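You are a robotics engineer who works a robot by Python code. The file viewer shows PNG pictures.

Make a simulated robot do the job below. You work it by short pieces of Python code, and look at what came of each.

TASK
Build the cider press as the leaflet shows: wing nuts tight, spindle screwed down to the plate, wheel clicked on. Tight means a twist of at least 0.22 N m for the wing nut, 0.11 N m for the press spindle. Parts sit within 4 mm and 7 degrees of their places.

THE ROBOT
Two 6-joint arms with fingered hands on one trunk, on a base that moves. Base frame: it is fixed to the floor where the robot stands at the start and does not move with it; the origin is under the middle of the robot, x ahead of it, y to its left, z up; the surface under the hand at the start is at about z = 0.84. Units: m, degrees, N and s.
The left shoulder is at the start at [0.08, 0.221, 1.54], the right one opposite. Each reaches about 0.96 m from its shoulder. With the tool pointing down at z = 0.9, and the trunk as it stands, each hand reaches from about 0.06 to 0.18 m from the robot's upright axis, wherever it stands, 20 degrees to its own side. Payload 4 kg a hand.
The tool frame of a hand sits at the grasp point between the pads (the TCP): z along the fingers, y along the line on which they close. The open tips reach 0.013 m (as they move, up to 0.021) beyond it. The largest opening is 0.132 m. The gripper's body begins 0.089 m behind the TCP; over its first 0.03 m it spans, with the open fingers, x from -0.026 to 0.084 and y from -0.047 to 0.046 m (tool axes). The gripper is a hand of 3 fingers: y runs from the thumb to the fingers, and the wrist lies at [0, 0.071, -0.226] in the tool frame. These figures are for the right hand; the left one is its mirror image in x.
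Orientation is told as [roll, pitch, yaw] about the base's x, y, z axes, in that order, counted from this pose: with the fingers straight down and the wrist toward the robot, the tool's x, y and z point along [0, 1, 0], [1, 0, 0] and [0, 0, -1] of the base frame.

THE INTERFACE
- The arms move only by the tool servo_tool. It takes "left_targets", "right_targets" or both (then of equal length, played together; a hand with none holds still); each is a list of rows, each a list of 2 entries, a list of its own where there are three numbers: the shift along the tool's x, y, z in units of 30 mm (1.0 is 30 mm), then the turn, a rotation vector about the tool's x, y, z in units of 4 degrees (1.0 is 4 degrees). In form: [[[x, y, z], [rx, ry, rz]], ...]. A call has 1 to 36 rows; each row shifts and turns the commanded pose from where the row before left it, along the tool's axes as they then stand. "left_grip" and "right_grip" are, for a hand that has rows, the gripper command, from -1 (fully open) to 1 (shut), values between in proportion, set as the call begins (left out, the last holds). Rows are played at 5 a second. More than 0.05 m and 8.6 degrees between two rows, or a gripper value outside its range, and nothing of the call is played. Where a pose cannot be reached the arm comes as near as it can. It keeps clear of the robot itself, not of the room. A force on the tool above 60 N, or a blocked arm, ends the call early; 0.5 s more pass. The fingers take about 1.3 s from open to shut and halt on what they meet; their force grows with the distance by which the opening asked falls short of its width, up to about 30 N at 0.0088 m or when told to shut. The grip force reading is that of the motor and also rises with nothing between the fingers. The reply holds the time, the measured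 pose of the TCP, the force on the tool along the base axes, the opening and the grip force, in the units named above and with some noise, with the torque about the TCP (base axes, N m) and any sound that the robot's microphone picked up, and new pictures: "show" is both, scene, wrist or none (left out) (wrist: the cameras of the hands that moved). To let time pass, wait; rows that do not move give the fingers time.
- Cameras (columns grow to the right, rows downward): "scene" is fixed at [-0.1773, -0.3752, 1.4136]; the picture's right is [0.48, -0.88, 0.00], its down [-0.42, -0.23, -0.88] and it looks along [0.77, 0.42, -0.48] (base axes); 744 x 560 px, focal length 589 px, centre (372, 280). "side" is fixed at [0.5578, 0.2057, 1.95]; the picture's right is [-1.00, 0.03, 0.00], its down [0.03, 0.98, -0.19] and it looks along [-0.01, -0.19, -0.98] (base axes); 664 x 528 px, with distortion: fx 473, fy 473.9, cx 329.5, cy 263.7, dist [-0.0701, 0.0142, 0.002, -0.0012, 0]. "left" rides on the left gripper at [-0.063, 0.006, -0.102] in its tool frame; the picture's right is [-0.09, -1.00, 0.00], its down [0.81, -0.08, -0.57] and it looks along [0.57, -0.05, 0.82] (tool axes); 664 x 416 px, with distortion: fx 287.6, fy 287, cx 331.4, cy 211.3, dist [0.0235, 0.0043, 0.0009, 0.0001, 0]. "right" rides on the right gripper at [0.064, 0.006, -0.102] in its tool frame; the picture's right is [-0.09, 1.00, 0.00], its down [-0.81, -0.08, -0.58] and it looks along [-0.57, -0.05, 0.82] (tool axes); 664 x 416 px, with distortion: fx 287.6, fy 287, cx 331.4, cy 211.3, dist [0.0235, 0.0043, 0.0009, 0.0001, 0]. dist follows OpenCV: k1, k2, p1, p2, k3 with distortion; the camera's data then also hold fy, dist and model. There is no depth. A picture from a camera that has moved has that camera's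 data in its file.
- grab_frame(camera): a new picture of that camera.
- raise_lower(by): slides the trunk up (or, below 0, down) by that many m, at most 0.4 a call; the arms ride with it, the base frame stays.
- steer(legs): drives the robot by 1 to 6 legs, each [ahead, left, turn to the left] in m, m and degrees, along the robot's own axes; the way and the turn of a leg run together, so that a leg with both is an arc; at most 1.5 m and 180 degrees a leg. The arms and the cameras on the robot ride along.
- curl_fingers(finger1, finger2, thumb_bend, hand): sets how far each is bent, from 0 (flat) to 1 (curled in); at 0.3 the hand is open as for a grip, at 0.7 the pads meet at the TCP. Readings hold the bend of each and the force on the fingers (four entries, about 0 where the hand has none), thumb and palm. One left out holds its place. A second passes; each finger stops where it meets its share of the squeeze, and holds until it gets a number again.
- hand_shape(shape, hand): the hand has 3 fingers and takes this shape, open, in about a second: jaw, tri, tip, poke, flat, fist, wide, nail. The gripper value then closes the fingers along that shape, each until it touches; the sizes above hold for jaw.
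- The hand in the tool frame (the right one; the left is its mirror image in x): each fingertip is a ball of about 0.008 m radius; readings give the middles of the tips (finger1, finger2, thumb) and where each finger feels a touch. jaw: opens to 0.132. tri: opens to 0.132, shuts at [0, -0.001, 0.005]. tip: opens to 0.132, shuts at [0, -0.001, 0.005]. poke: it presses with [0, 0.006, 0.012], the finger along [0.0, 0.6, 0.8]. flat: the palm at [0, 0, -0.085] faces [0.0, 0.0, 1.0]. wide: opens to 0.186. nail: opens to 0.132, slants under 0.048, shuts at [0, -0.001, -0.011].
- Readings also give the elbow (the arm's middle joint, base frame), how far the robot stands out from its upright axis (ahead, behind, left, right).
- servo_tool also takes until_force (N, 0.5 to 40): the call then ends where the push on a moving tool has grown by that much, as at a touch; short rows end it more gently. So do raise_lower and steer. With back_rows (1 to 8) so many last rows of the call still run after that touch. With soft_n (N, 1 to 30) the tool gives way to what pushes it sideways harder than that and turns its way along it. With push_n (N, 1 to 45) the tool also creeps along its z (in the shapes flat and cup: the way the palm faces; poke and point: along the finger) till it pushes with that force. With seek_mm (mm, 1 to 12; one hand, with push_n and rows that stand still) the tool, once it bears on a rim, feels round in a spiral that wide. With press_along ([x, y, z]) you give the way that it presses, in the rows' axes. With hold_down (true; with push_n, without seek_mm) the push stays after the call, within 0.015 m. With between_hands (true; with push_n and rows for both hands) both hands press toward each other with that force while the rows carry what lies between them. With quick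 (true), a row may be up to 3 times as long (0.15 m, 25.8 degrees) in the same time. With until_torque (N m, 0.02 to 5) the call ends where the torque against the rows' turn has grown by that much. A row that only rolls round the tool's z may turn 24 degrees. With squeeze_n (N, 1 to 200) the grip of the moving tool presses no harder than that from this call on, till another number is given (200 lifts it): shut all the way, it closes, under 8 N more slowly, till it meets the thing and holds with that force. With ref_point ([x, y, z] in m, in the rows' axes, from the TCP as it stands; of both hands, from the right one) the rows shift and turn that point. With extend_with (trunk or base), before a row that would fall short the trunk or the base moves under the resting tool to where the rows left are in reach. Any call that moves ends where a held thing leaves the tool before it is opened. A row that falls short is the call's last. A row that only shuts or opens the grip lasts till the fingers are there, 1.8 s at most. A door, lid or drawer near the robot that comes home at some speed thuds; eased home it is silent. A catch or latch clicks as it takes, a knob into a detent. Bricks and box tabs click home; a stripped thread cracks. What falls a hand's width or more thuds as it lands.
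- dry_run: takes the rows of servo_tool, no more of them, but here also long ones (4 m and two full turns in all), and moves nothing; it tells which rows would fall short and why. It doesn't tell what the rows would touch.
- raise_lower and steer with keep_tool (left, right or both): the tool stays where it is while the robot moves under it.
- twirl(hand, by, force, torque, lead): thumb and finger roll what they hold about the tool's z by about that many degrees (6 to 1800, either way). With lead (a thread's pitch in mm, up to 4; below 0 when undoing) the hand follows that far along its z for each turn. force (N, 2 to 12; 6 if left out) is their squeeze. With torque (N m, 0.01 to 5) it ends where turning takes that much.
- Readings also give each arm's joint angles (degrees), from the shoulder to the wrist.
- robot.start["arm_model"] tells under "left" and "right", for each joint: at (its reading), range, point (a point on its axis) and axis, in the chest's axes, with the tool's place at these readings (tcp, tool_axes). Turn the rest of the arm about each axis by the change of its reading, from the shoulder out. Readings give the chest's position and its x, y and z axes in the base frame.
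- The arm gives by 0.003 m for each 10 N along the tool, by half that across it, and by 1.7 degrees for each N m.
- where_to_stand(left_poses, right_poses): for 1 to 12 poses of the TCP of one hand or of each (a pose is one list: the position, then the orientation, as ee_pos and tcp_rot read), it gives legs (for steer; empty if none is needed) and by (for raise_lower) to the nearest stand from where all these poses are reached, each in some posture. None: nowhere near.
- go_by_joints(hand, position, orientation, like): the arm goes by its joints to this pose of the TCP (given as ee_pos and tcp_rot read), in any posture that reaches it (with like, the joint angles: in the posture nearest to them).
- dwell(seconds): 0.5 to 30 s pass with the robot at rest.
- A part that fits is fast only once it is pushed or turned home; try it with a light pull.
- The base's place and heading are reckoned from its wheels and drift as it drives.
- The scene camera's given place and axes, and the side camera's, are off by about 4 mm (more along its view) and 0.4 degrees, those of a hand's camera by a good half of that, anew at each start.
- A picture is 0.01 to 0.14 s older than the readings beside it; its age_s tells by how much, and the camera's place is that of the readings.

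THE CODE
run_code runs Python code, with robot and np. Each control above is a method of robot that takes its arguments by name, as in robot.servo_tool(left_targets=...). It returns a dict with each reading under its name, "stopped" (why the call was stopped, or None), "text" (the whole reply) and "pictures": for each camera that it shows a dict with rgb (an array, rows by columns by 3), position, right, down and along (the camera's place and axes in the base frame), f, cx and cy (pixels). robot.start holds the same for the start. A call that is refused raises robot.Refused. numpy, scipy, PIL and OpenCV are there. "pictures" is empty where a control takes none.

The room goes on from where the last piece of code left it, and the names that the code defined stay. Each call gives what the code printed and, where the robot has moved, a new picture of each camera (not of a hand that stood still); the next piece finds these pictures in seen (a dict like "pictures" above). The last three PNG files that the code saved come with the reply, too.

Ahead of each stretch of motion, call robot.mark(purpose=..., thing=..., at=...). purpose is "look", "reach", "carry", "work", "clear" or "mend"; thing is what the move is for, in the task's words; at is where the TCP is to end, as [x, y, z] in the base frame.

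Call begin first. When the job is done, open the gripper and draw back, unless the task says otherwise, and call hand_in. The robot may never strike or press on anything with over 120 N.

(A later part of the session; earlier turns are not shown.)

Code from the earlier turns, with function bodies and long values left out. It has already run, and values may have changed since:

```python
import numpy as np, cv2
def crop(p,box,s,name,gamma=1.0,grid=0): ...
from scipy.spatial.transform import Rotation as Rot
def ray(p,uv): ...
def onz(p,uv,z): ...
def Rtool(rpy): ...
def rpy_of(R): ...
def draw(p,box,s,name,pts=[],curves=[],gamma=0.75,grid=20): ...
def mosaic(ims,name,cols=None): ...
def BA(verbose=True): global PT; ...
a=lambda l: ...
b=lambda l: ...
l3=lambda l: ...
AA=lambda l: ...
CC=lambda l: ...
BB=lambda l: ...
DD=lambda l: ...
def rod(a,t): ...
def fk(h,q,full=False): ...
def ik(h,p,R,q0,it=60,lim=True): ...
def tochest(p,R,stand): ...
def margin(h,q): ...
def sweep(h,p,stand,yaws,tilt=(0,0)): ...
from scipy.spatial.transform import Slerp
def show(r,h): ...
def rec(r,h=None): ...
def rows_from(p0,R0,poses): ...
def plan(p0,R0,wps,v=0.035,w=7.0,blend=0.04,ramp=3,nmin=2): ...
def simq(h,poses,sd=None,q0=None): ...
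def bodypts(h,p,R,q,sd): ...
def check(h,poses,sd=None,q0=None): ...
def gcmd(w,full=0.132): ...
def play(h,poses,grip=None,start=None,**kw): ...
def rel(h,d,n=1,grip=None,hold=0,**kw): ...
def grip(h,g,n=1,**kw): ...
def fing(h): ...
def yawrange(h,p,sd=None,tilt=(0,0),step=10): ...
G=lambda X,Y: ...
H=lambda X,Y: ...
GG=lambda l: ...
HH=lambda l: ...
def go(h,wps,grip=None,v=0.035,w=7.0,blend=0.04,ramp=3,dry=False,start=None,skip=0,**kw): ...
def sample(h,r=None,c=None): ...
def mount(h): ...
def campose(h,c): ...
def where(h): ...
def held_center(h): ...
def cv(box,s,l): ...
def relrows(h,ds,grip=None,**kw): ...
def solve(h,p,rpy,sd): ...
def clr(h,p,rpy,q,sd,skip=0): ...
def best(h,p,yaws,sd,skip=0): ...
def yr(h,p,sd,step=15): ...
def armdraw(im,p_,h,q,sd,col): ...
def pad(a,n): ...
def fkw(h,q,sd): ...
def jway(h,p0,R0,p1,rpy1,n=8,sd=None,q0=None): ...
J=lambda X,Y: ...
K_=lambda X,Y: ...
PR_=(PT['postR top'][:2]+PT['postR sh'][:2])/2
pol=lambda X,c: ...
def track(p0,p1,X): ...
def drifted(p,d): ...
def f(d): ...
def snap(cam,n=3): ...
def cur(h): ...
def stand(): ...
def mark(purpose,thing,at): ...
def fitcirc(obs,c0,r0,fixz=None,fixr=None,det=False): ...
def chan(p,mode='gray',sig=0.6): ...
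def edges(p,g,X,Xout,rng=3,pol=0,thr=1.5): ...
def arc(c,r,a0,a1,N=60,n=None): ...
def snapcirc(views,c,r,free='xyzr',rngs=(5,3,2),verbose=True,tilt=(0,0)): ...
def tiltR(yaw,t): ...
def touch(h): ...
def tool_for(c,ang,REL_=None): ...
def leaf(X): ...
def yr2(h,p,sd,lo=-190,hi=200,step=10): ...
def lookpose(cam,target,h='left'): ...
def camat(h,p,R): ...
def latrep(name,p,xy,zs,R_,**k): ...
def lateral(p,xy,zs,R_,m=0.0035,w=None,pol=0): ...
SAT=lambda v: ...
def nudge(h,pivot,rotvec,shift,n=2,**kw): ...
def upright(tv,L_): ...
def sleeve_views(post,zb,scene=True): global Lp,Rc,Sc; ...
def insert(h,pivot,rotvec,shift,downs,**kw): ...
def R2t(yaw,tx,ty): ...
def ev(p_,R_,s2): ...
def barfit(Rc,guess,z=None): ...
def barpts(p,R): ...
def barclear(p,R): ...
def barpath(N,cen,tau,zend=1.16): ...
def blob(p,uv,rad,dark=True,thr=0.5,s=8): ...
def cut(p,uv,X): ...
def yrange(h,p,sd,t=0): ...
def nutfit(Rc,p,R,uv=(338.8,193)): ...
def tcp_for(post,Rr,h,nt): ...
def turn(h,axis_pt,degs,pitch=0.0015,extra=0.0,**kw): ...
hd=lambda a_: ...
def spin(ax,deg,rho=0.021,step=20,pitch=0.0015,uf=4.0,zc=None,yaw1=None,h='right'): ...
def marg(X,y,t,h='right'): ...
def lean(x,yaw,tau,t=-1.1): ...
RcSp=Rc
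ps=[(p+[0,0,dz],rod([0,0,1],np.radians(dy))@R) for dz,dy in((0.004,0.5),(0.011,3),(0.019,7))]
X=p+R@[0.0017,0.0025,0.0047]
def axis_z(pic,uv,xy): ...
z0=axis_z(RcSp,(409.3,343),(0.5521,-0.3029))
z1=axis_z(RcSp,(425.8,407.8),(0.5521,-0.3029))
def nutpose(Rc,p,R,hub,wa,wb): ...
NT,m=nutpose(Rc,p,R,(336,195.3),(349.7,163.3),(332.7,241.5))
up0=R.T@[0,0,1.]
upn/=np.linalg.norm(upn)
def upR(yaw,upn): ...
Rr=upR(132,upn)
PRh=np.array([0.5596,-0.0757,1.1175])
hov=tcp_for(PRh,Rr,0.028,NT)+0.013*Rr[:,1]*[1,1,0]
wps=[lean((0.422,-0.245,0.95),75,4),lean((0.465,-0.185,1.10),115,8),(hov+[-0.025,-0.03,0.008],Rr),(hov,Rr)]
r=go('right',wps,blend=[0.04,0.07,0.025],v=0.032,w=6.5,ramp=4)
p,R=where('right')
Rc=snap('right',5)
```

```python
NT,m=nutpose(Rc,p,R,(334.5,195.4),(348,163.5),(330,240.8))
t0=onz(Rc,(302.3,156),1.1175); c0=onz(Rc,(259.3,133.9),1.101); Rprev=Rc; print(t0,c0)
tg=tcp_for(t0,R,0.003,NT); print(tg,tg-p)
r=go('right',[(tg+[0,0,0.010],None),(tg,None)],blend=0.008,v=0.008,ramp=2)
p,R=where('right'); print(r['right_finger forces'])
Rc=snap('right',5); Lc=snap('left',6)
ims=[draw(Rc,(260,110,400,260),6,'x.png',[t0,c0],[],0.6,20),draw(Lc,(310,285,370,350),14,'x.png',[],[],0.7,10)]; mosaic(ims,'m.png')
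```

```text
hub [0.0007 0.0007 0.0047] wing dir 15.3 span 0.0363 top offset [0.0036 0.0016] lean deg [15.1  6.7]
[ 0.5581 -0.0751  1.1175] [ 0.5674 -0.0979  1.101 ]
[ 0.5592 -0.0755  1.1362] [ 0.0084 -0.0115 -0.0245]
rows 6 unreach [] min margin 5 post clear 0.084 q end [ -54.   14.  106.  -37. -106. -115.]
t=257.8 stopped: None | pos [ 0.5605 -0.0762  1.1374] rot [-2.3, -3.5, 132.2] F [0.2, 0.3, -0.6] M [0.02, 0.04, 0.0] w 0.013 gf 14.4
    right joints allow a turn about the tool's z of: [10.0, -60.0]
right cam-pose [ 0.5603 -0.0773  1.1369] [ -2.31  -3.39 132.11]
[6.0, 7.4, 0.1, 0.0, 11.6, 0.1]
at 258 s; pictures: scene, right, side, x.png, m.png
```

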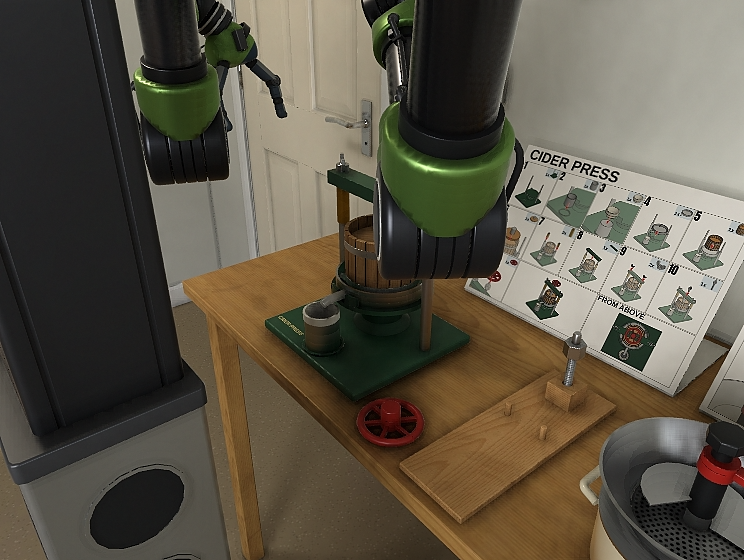

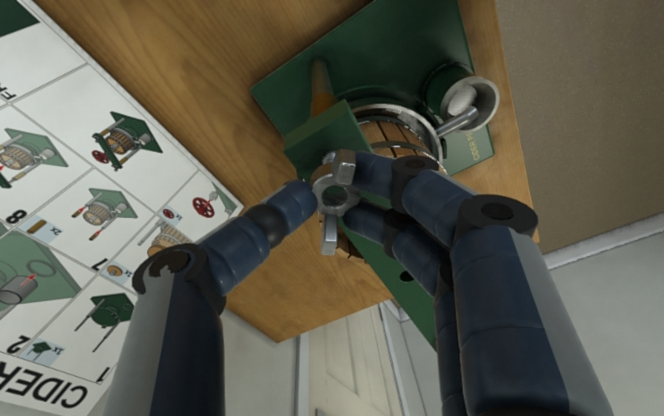

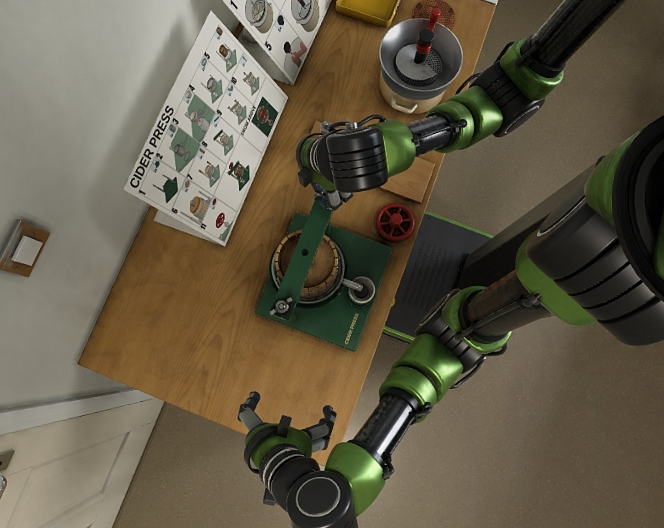

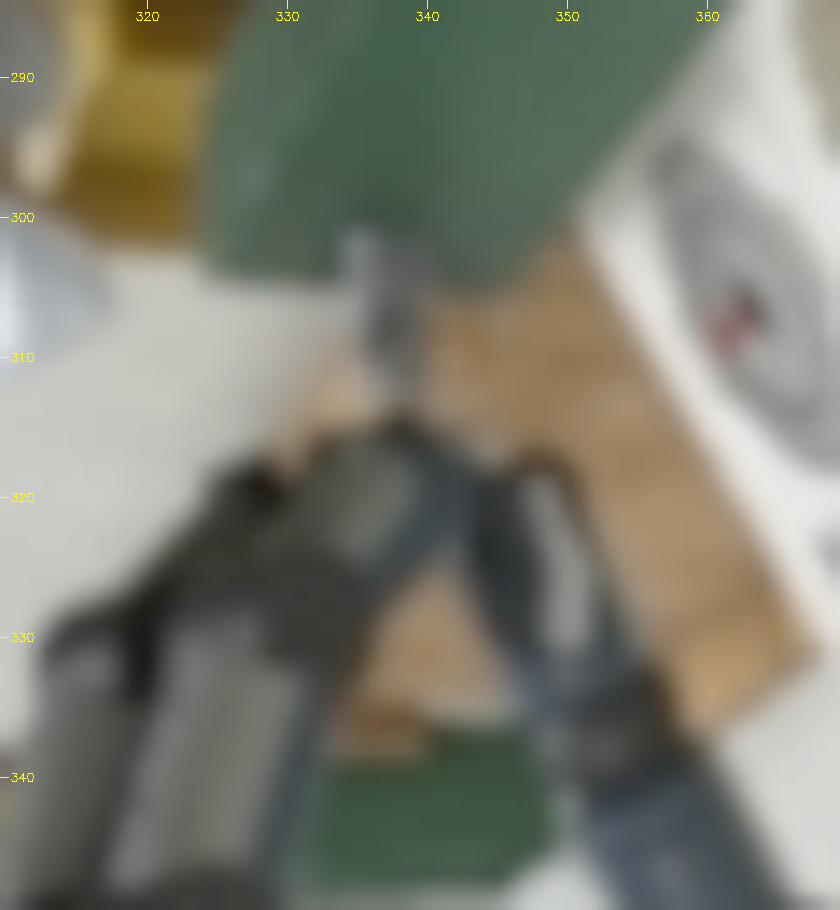

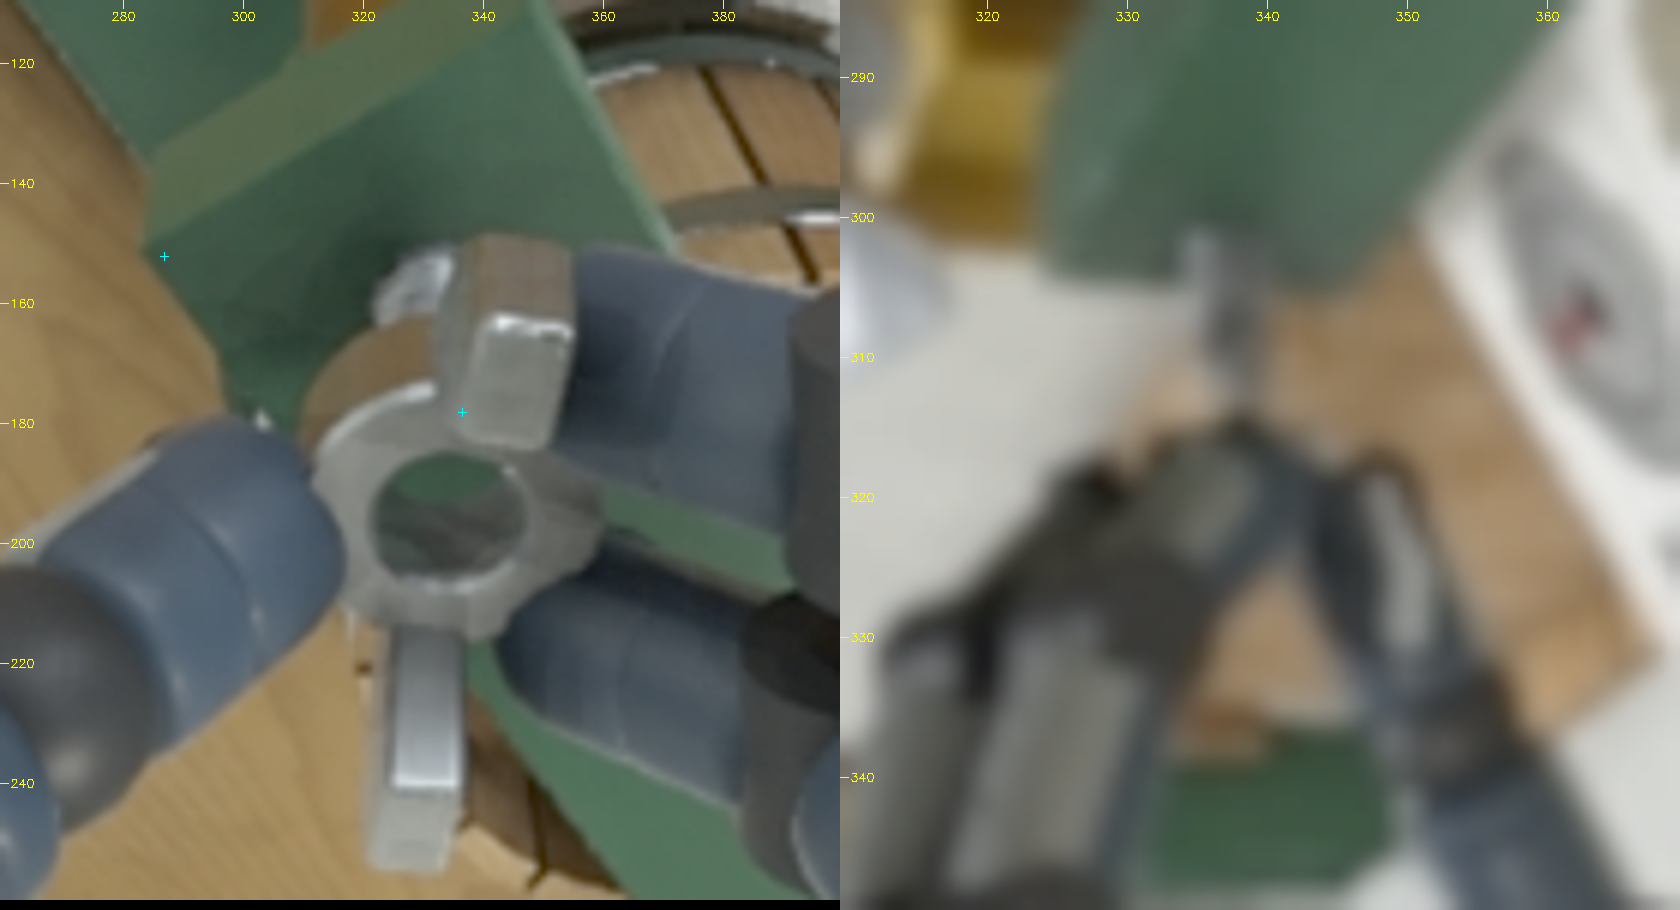

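```python
c1=onz(Rc,(283.0,151.5),1.101); post=t0+(c1-c0); X=nutfit(Rc,p,R,(334.5,195.3)); d=post-X; print(c1-c0,post,X,d)
d[2]=-0.001
assert np.linalg.norm(d[:2])<0.002
r=relrows('right',[d,[0,0,-0.0015],[0,0,-0.0015]]+[[0,0,-0.0025]]*3+[[0,0,-0.0012]]*5,until_force=2.8)
p,R=where('right'); print(r['right_finger forces'])
Rc=snap('right',5); crop(Rc,(280,140,390,260),8,'rc.png',0.6,20)
```

```text
[ 0.0008 -0.0018  0.    ] [ 0.5589 -0.0769  1.1175] [ 0.5592 -0.0769  1.1323] [-0.0003  0.     -0.0148]
t=260.3 stopped: stopped in row 10 (right hand): the force on the tool changed by as much as was asked; the commanded pose now lies on the row's line, as far along as the tool got | pos [ 0.5607 -0.0757  1.1227] rot [-2.4, -3.3, 132.2] F [0.4, 1.3, -2.2] M [-0.02, 0.0, -0.02] w 0.0129 gf 13.7
    right joints allow a turn about the tool's z of: [10.0, -60.0] / stopped in row 10 (right hand): the force on the tool changed by as much as was asked; the commanded pose now lies on the row's line, as far along as the tool got
right cam-pose [ 0.5609 -0.0768  1.1222] [ -2.31  -3.41 132.01]
[6.8, 8.9, 0.0, 0.0, 11.8, 0.1]
at 260 s; pictures: scene, right, side, rc.png
```

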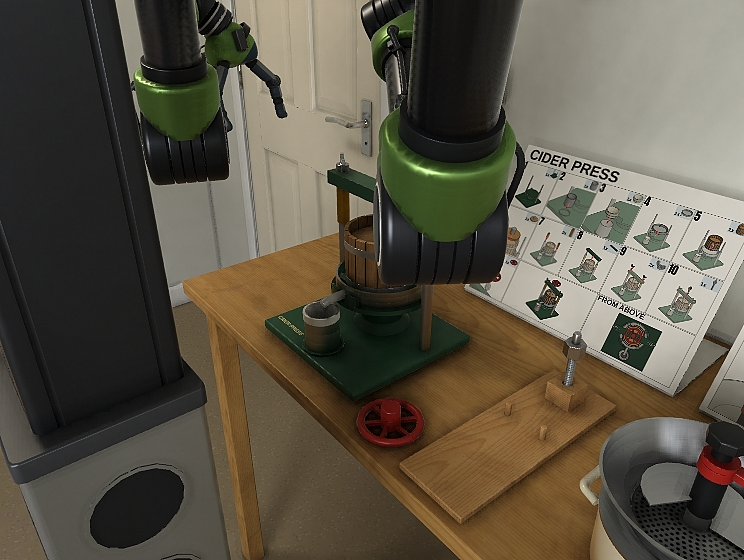

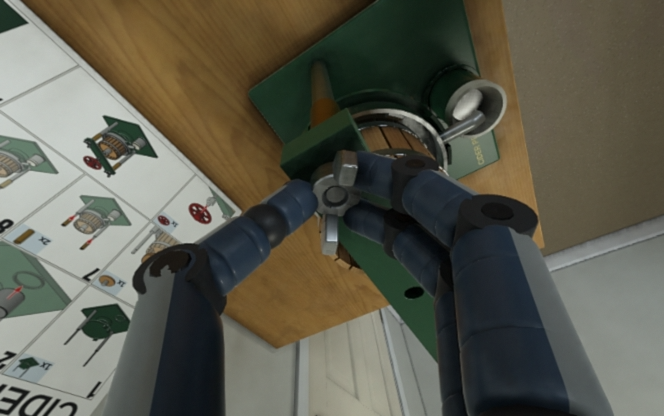

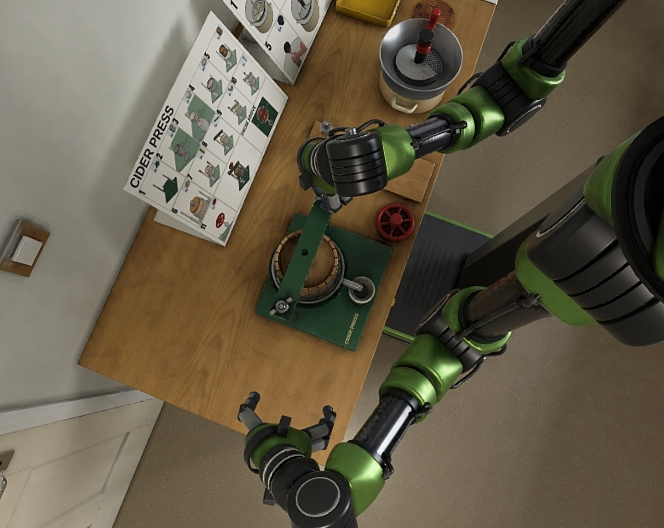

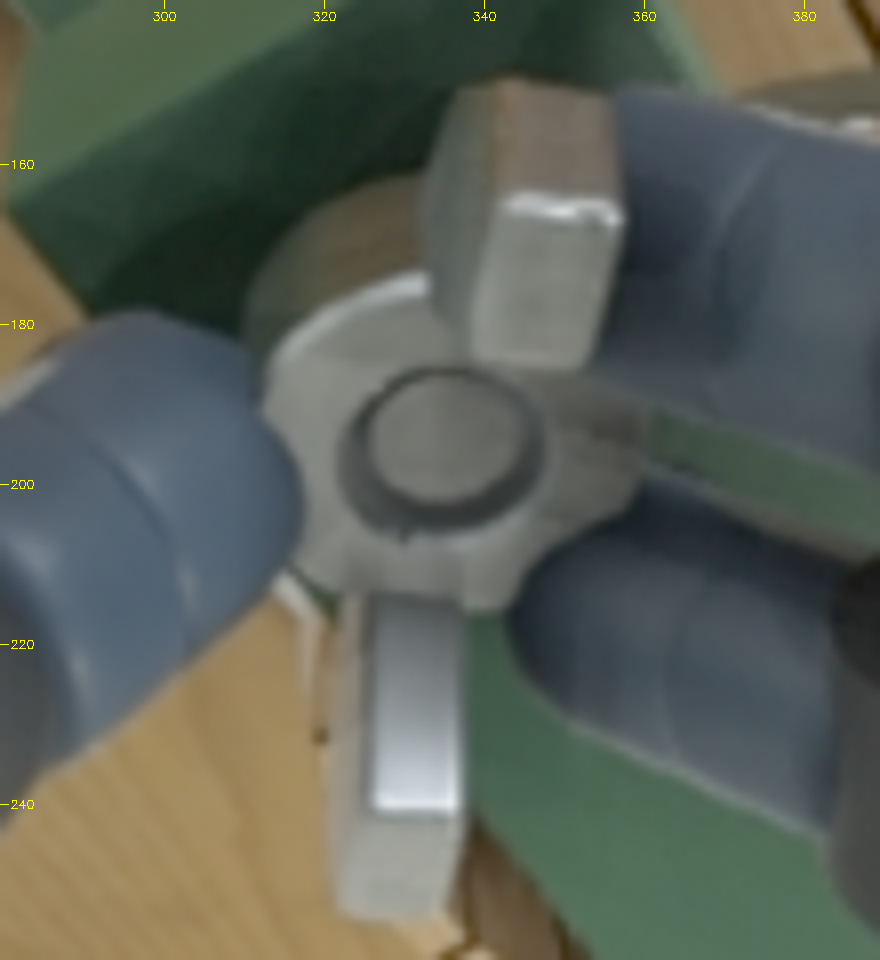

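```python
p,R=cur('right'); AX=nutfit(Rc,p,R,(334.6,195.8)); print(AX)
mark('work','wing nut',p)
r=turn('right',AX,[4,6],extra=0.0008,until_torque=0.16)
p,R=cur('right'); AX=p+R@np.array([0.0005,0.0008,0.0047]); y0=rpy_of(R)[2]
R1=tiltR(160,-1.0); SL=Slerp([0,1],Rot.from_matrix([R,R1])); T0=p+R@[0,-0.015,0.0035]; a0=np.degrees(np.arctan2(*(T0-AX)[[1,0]]))%360; print(a0,T0-AX)
ps=[]
for i,s_ in enumerate([0.0,0.04,0.15,0.32,0.52,0.72,0.89,1.0]):
    Ri=SL(s_).as_matrix(); sz=min(1,(i+1)/4)
    th=np.array([0,-0.015-0.039*s_,0.0035]); Ti=AX+(0.0165+(0.0228-0.0165)*s_)*hd(a0+(256-a0)*s_)+[0,0,0.0005+0.0068*sz]
    ps.append((Ti-Ri@th,Ri))
ps[0]=(p+[0,0,0.001],R)
qs=check('right',ps); assert all(ok for _,ok in qs)
mark('work','wing nut',ps[-1][0])
r=play('right',ps,gcmd(0.09))
p,R=where('right'); print(r['right_finger forces'],r['right_fingertips'])
Rc=snap('right',5); Lc=snap('left',6)
ims=[draw(Rc,(170,130,330,290),5.6,'x.png',[AX,p+R@np.array(r['right_fingertips'][2])],[],0.5,20),draw(Lc,(310,285,370,345),14,'x.png',[],[],0.7,10)]; mosaic(ims,'m.png')
```

```text
[ 0.5599 -0.0763  1.1175]
rows 2 unreach [] min margin 6 post clear 0.069 q end [ -55.   14.  102.  -39. -109. -105.]
t=261.2 stopped: None | pos [ 0.5605 -0.0759  1.1223] rot [-2.2, -3.4, 122.6] F [0.2, 1.7, 1.1] M [-0.02, 0.02, 0.03] w 0.0129 gf 14.4
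    right joints allow a turn about the tool's z of: [0.0, -70.0]
303.980220869455 [ 0.0089 -0.0131  0.0003]
rows 8 unreach [] min margin 6 post clear 0.070 q end [ -58.    3.  118.  -31.  -95. -135.]
t=263.6 stopped: None | pos [ 0.5013 -0.0785  1.1297] rot [-0.1, -1.1, 159.8] F [0.2, -0.1, 0.2] M [-0.01, 0.02, 0.0] w 0.0885 gf 0.1
    right joints allow a turn about the tool's z of: [30.0, -40.0]
right cam-pose [ 0.5025 -0.081   1.128 ] [ -0.04  -1.26 159.46]
[0.0, 0.1, 0.0, 0.0, 0.0, 0.0] [[0.0114, 0.0521, 0.0049], [-0.0116, 0.053, 0.0047], [0.0003, -0.0542, 0.004]]
at 264 s; pictures: scene, right, side, x.png, m.png
```

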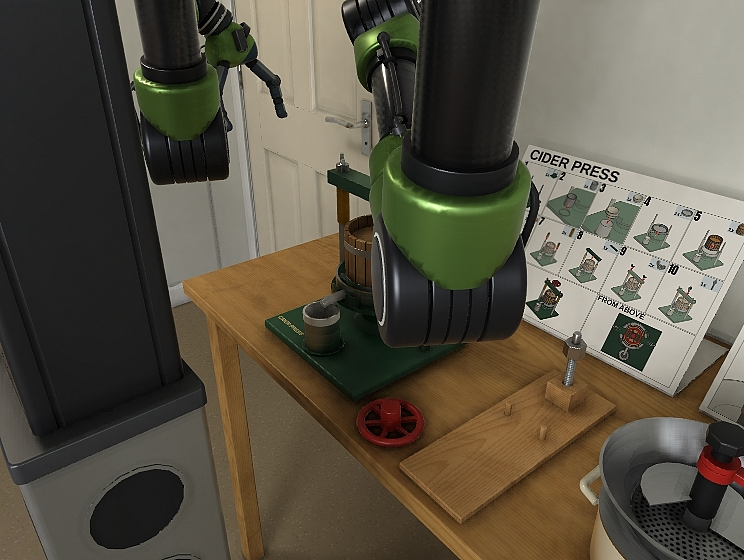

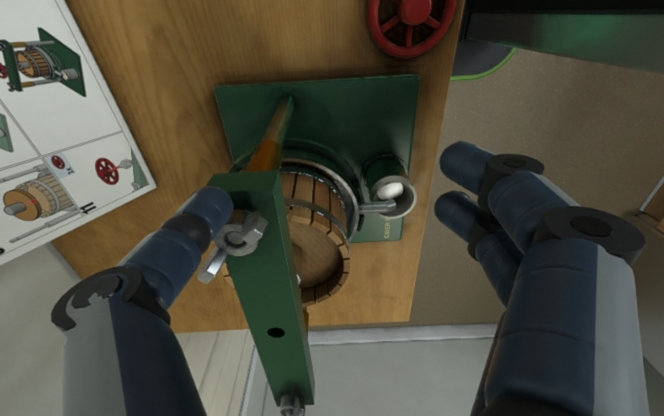

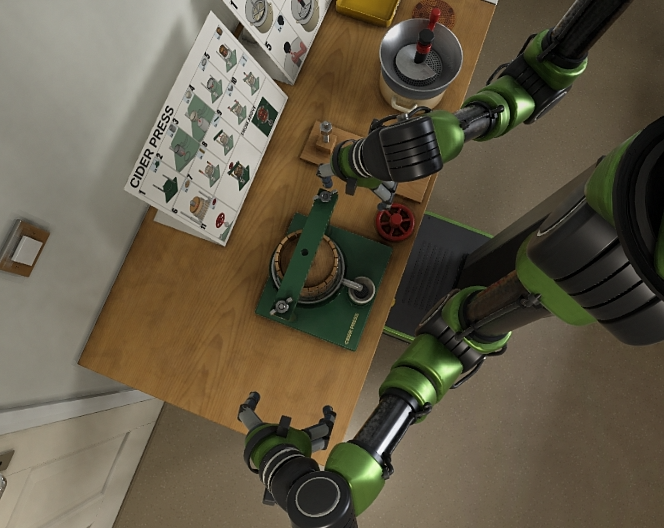

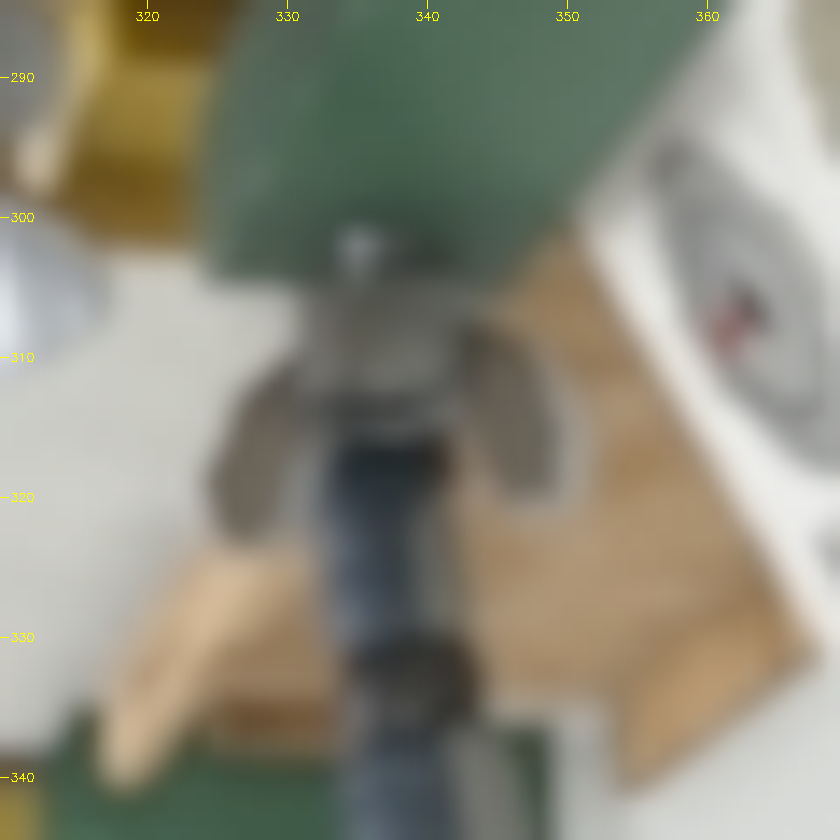

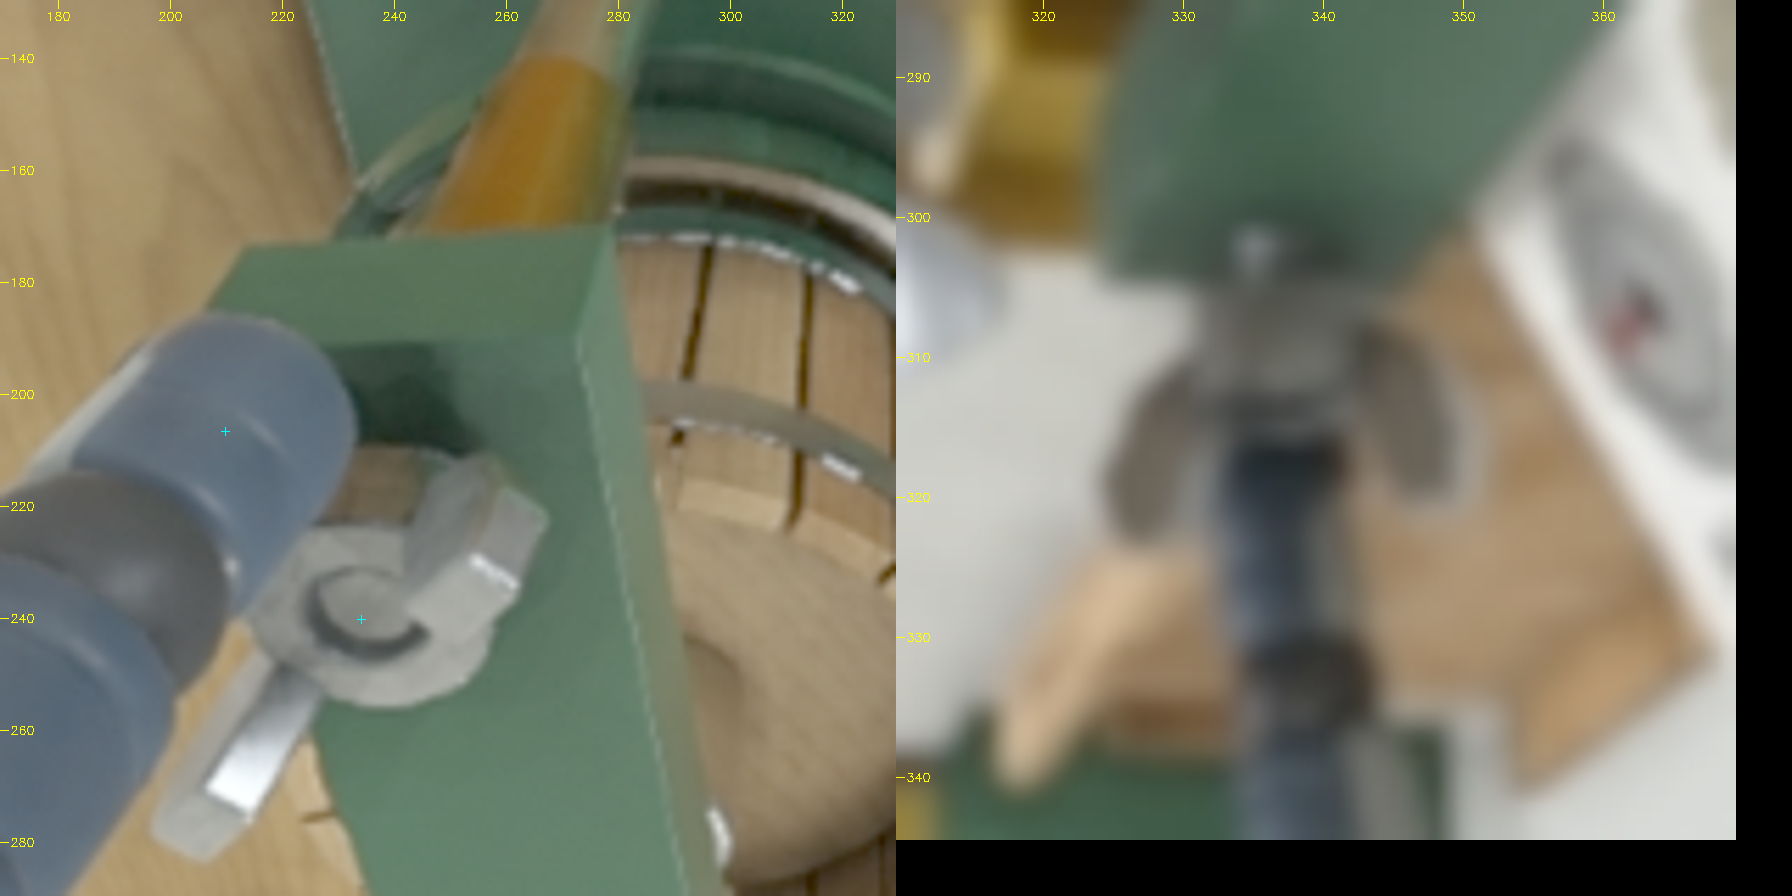

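```python
AX=onz(Rc,(235.8,239),1.117); print(AX); AXR=AX.copy()
r=spin(AX,1656,step=23,uf=6.5,zc=1.1175+0.007,pitch=0.00135)
p,R=where('right'); print(r['right_finger forces'],r.get('right_touch'))
Rc=snap('right',5); Lc=snap('left',6); Sd=snap('side',6)
ims=[draw(Rc,(130,130,330,300),4.9,'x.png',[AX],[],0.5,20),draw(Lc,(310,285,370,345),14,'x.png',[],[],0.7,10)]; mosaic(ims,'m.png'); crop(Sd,(303,175,353,220),14,'x.png',0.6,10)
```

```text
[ 0.5584 -0.0767  1.117 ]
rows 72 unreach [] min margin 17 post clear 0.076 q end [ -61.    9.  110.  -32.  -95. -132.]
start angle -103 r 0.0249 z 1.1232
t=276.2 stopped: None | pos [ 0.4891 -0.0443  1.1265] rot [0.0, -1.1, 159.8] F [-0.6, -2.1, -0.1] M [-0.02, -0.03, -0.12] w 0.0888 gf 0.1
    right joints allow a turn about the tool's z of: [30.0, -40.0]
t=287.1 stopped: stopped in row 31 (right hand): the force on the tool changed by as much as was asked; the commanded pose now lies on the row's line, as far along as the tool got | pos [ 0.4852 -0.0565  1.1256] rot [0.3, -1.3, 159.6] F [0.7, -0.6, 0.3] M [0.01, -0.02, -0.06] w 0.0856 gf 0.1
    right joints allow a turn about the tool's z of: [30.0, -40.0] / stopped in row 31 (right hand): the force on the tool changed by as much as was asked; the commanded pose now lies on the row's line, as far along as the tool got
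right cam-pose [ 0.4861 -0.0605  1.1254] [  0.29  -1.3  159.41]
[0.0, 0.0, 0.0, 0.0, 1.2, 0.0] [None, None, [-0.0079, -0.052, 0.0]]
at 287 s; pictures: scene, right, side, m.png, x.png
```

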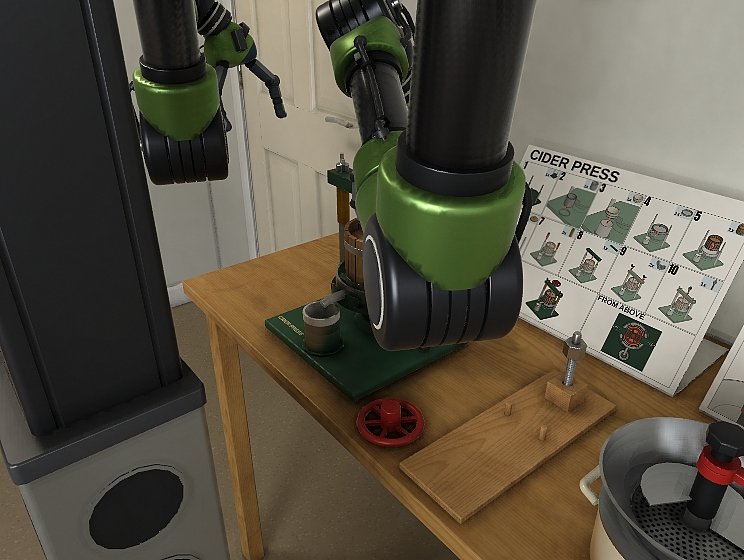

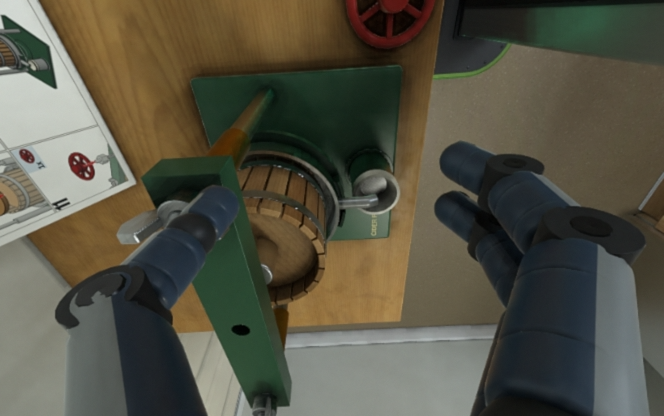

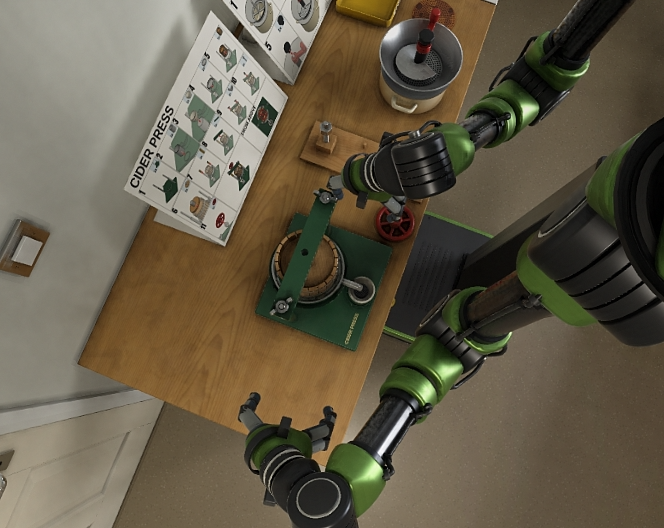

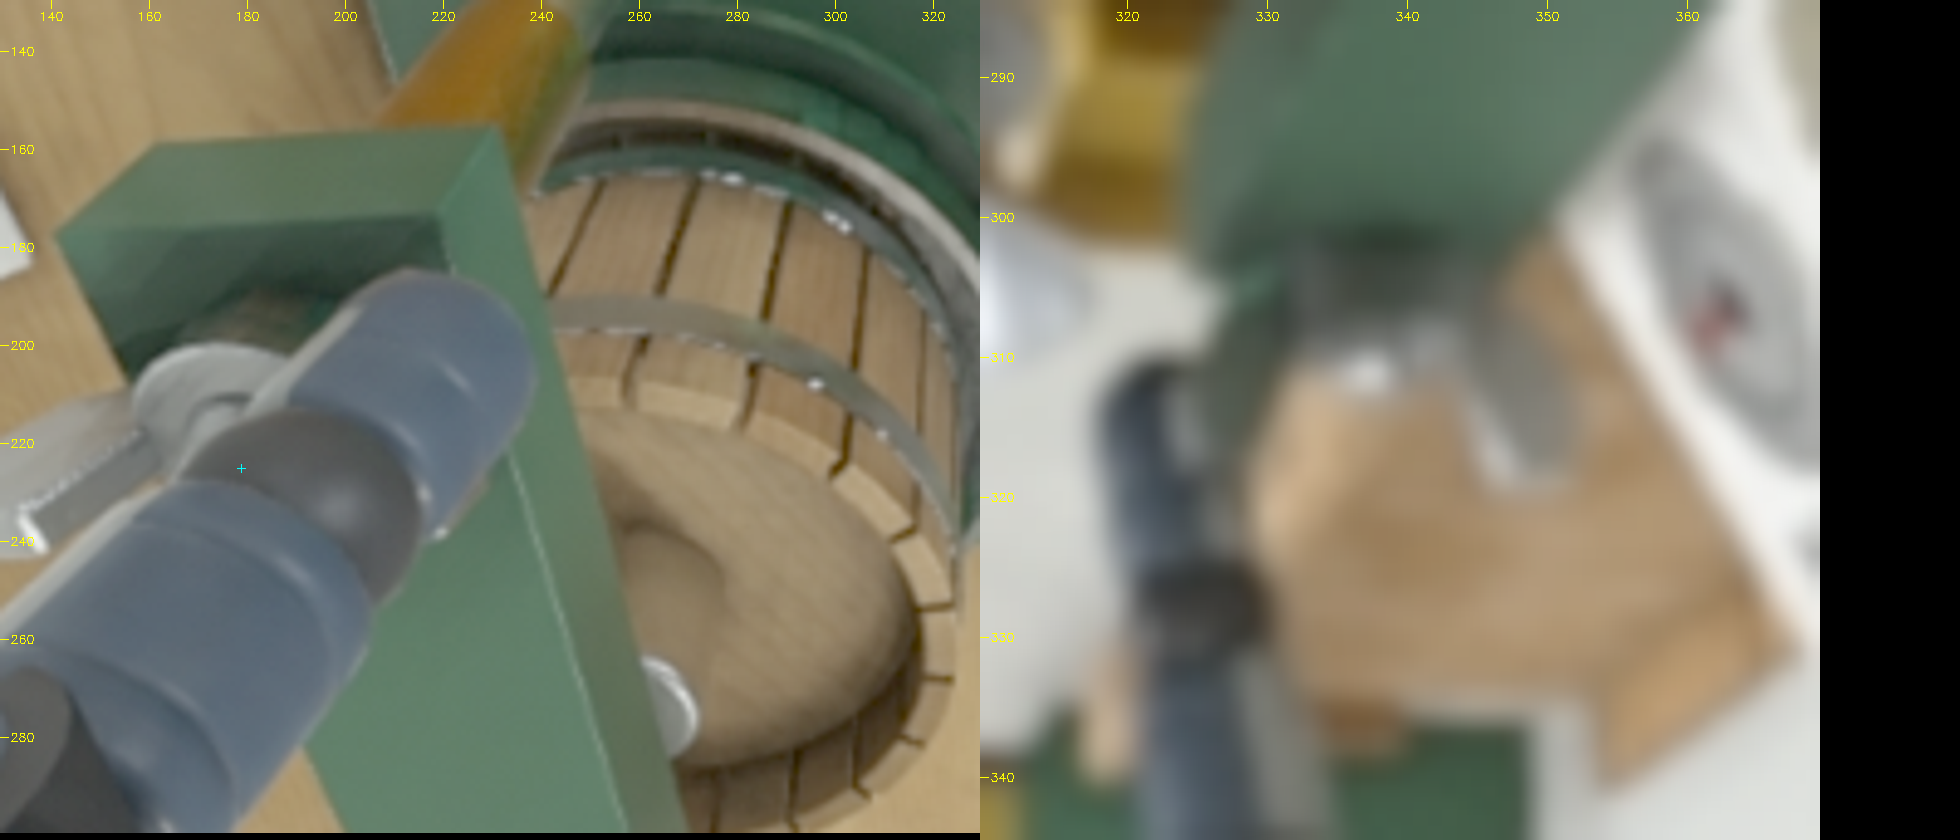

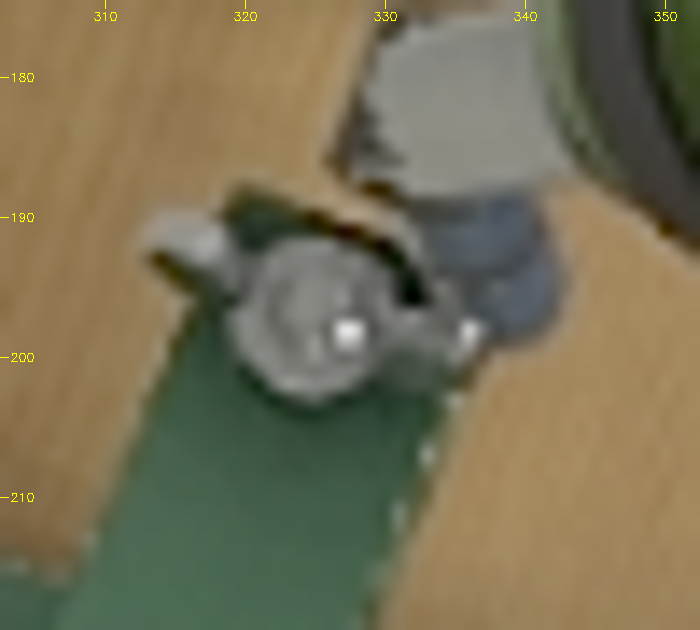

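```python
wa=onz(Sd,(315.5,191.8),1.1255); wb=onz(Sd,(334.3,197.6),1.1255); print(np.degrees(np.arctan2(*(wb-wa)[[1,0]])))
AXR=np.array([0.5590,-0.0765,1.119]); CD=np.array([0.0075,-0.0004,0.0043])
Rg=tiltR(179,-1.0); tg=AXR-Rg@CD; print(tg)
p,R=cur('right'); mark('reach','wing nut',tg)
r=go('right',[(p+[0.001,-0.004,0.021],None),(tg+[-0.008,0,0.023],tiltR(177,-1)),(tg,Rg)],grip=gcmd(0.062),v=0.018,blend=0.012,ramp=2)
p,R=where('right'); Rc=snap('right',5); X=p+R@CD*[1,1,1]
draw(Rc,(250,120,430,260),6,'rc.png',[p+R@[CD[0],CD[1],0.0057]],[arc(p+R@[CD[0],CD[1],0.0113],0.011,0,360,40)],0.6,20);
```

```text
160.22140491871343
[ 0.5588 -0.069   1.1233]
rows 8 unreach [] min margin 16 post clear 0.072 q end [ -53.    8.  111.  -19.  -85. -153.]
t=289.2 stopped: None | pos [ 0.5586 -0.0654  1.1237] rot [-0.5, -0.9, 179.5] F [-1.3, -0.2, -0.4] M [0.01, -0.01, -0.03] w 0.0617 gf 0.0
    right joints allow a turn about the tool's z of: [60.0, -20.0]
right cam-pose [ 0.5592 -0.0683  1.1232] [ -0.56  -0.95 179.29]
at 289 s; pictures: scene, right, side, rc.png
```

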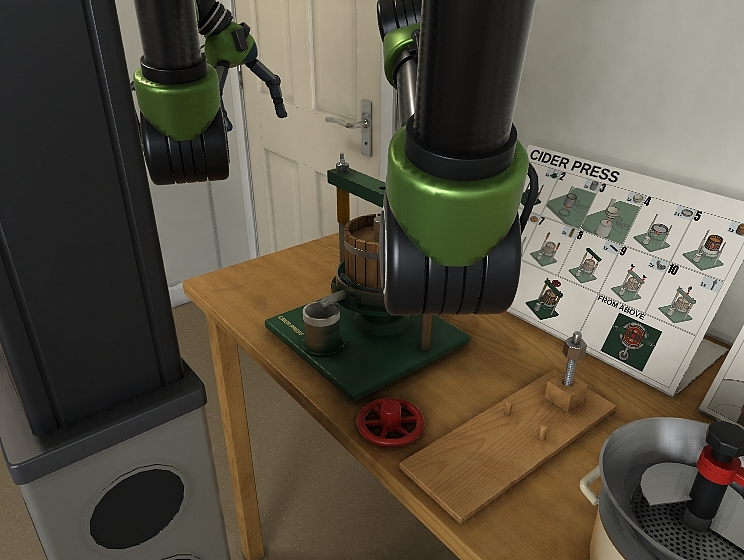

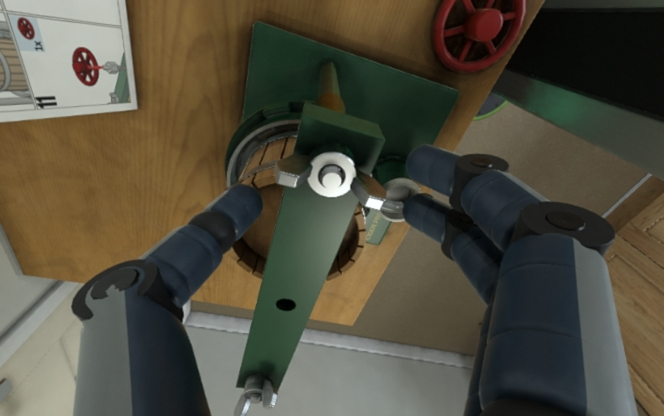

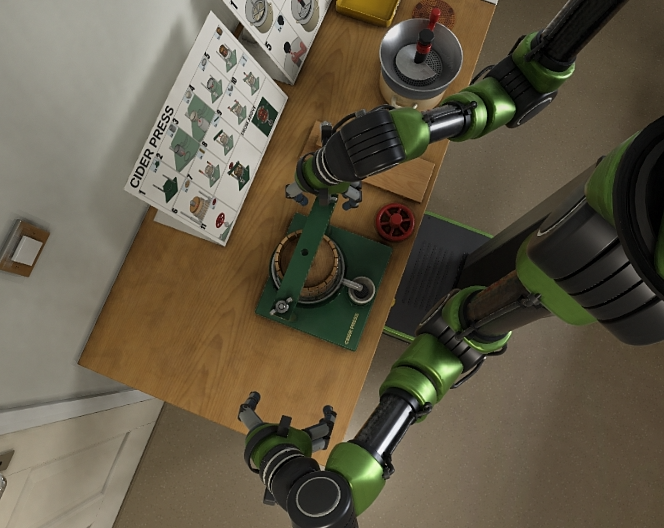

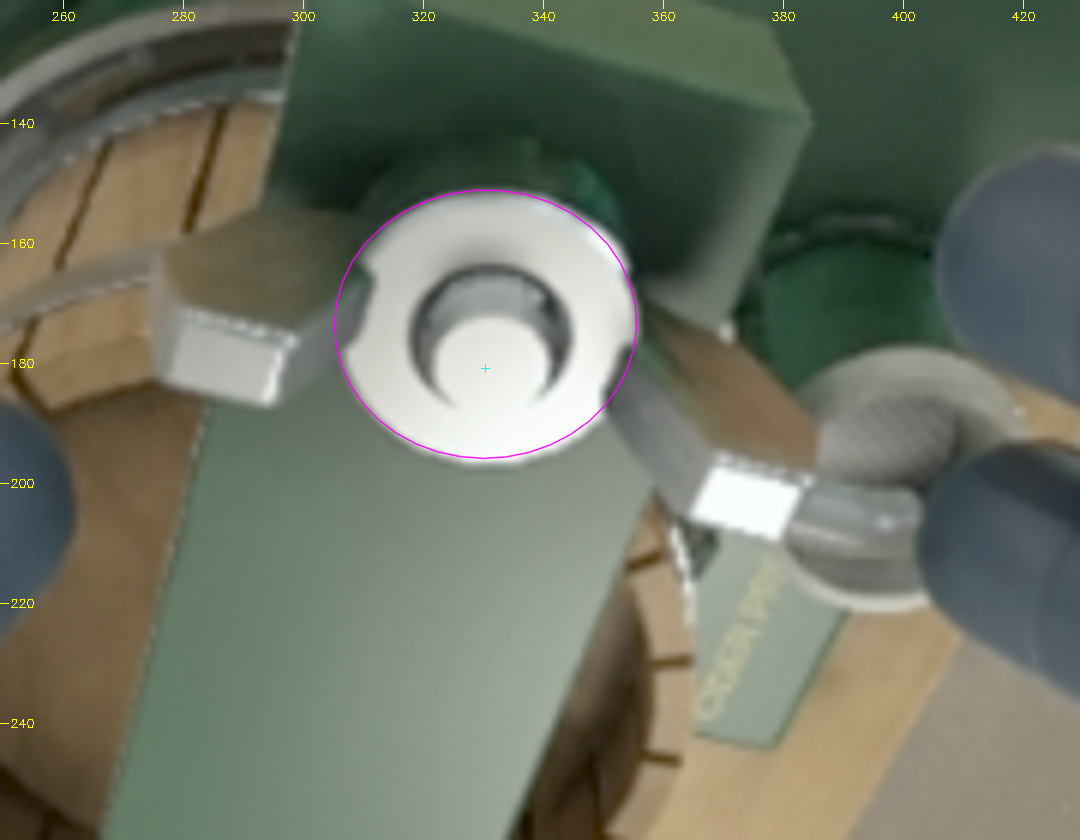

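```python
wa=onz(Rc,(287.3,180.3),1.1255); wb=onz(Rc,(374,202.8),1.1255); wh=np.degrees(np.arctan2(*(wb-wa)[[1,0]])); X=onz(Rc,(331.3,175),1.112); print(wh, wh-179.3, X, R.T@(np.r_[X[:2],1.119]-p))
r=grip('right',gcmd(0.024),squeeze_n=30); print(r['right_finger forces'],r['right_fingertips'],r.get('right_touch'))
p,R=where('right'); Rc=snap('right',4); crop(Rc,(250,120,430,260),6,'rc.png',0.6,20)
```

```text
156.69578074513473 -22.604219254865285 [ 0.5589 -0.0756  1.112 ] [0.0073 0.0001 0.0041]
t=292.0 stopped: None | pos [ 0.5574 -0.0666  1.1234] rot [-0.5, -0.8, 179.4] F [0.7, 0.1, -0.3] M [-0.03, 0.0, -0.05] w 0.0246 gf 0.0
    right joints allow a turn about the tool's z of: [60.0, -10.0]
[0.0, 0.9, 0.0, 0.0, 0.0, 0.1] [[0.0119, 0.0203, 0.0048], [-0.0121, 0.0203, 0.0063], [0.0003, -0.0211, 0.0043]] [None, [-0.0045, 0.0203, 0.0047], None]
right cam-pose [ 0.5576 -0.0685  1.1238] [ -0.56  -0.85 179.21]
at 292 s; pictures: scene, right, side, rc.png
```

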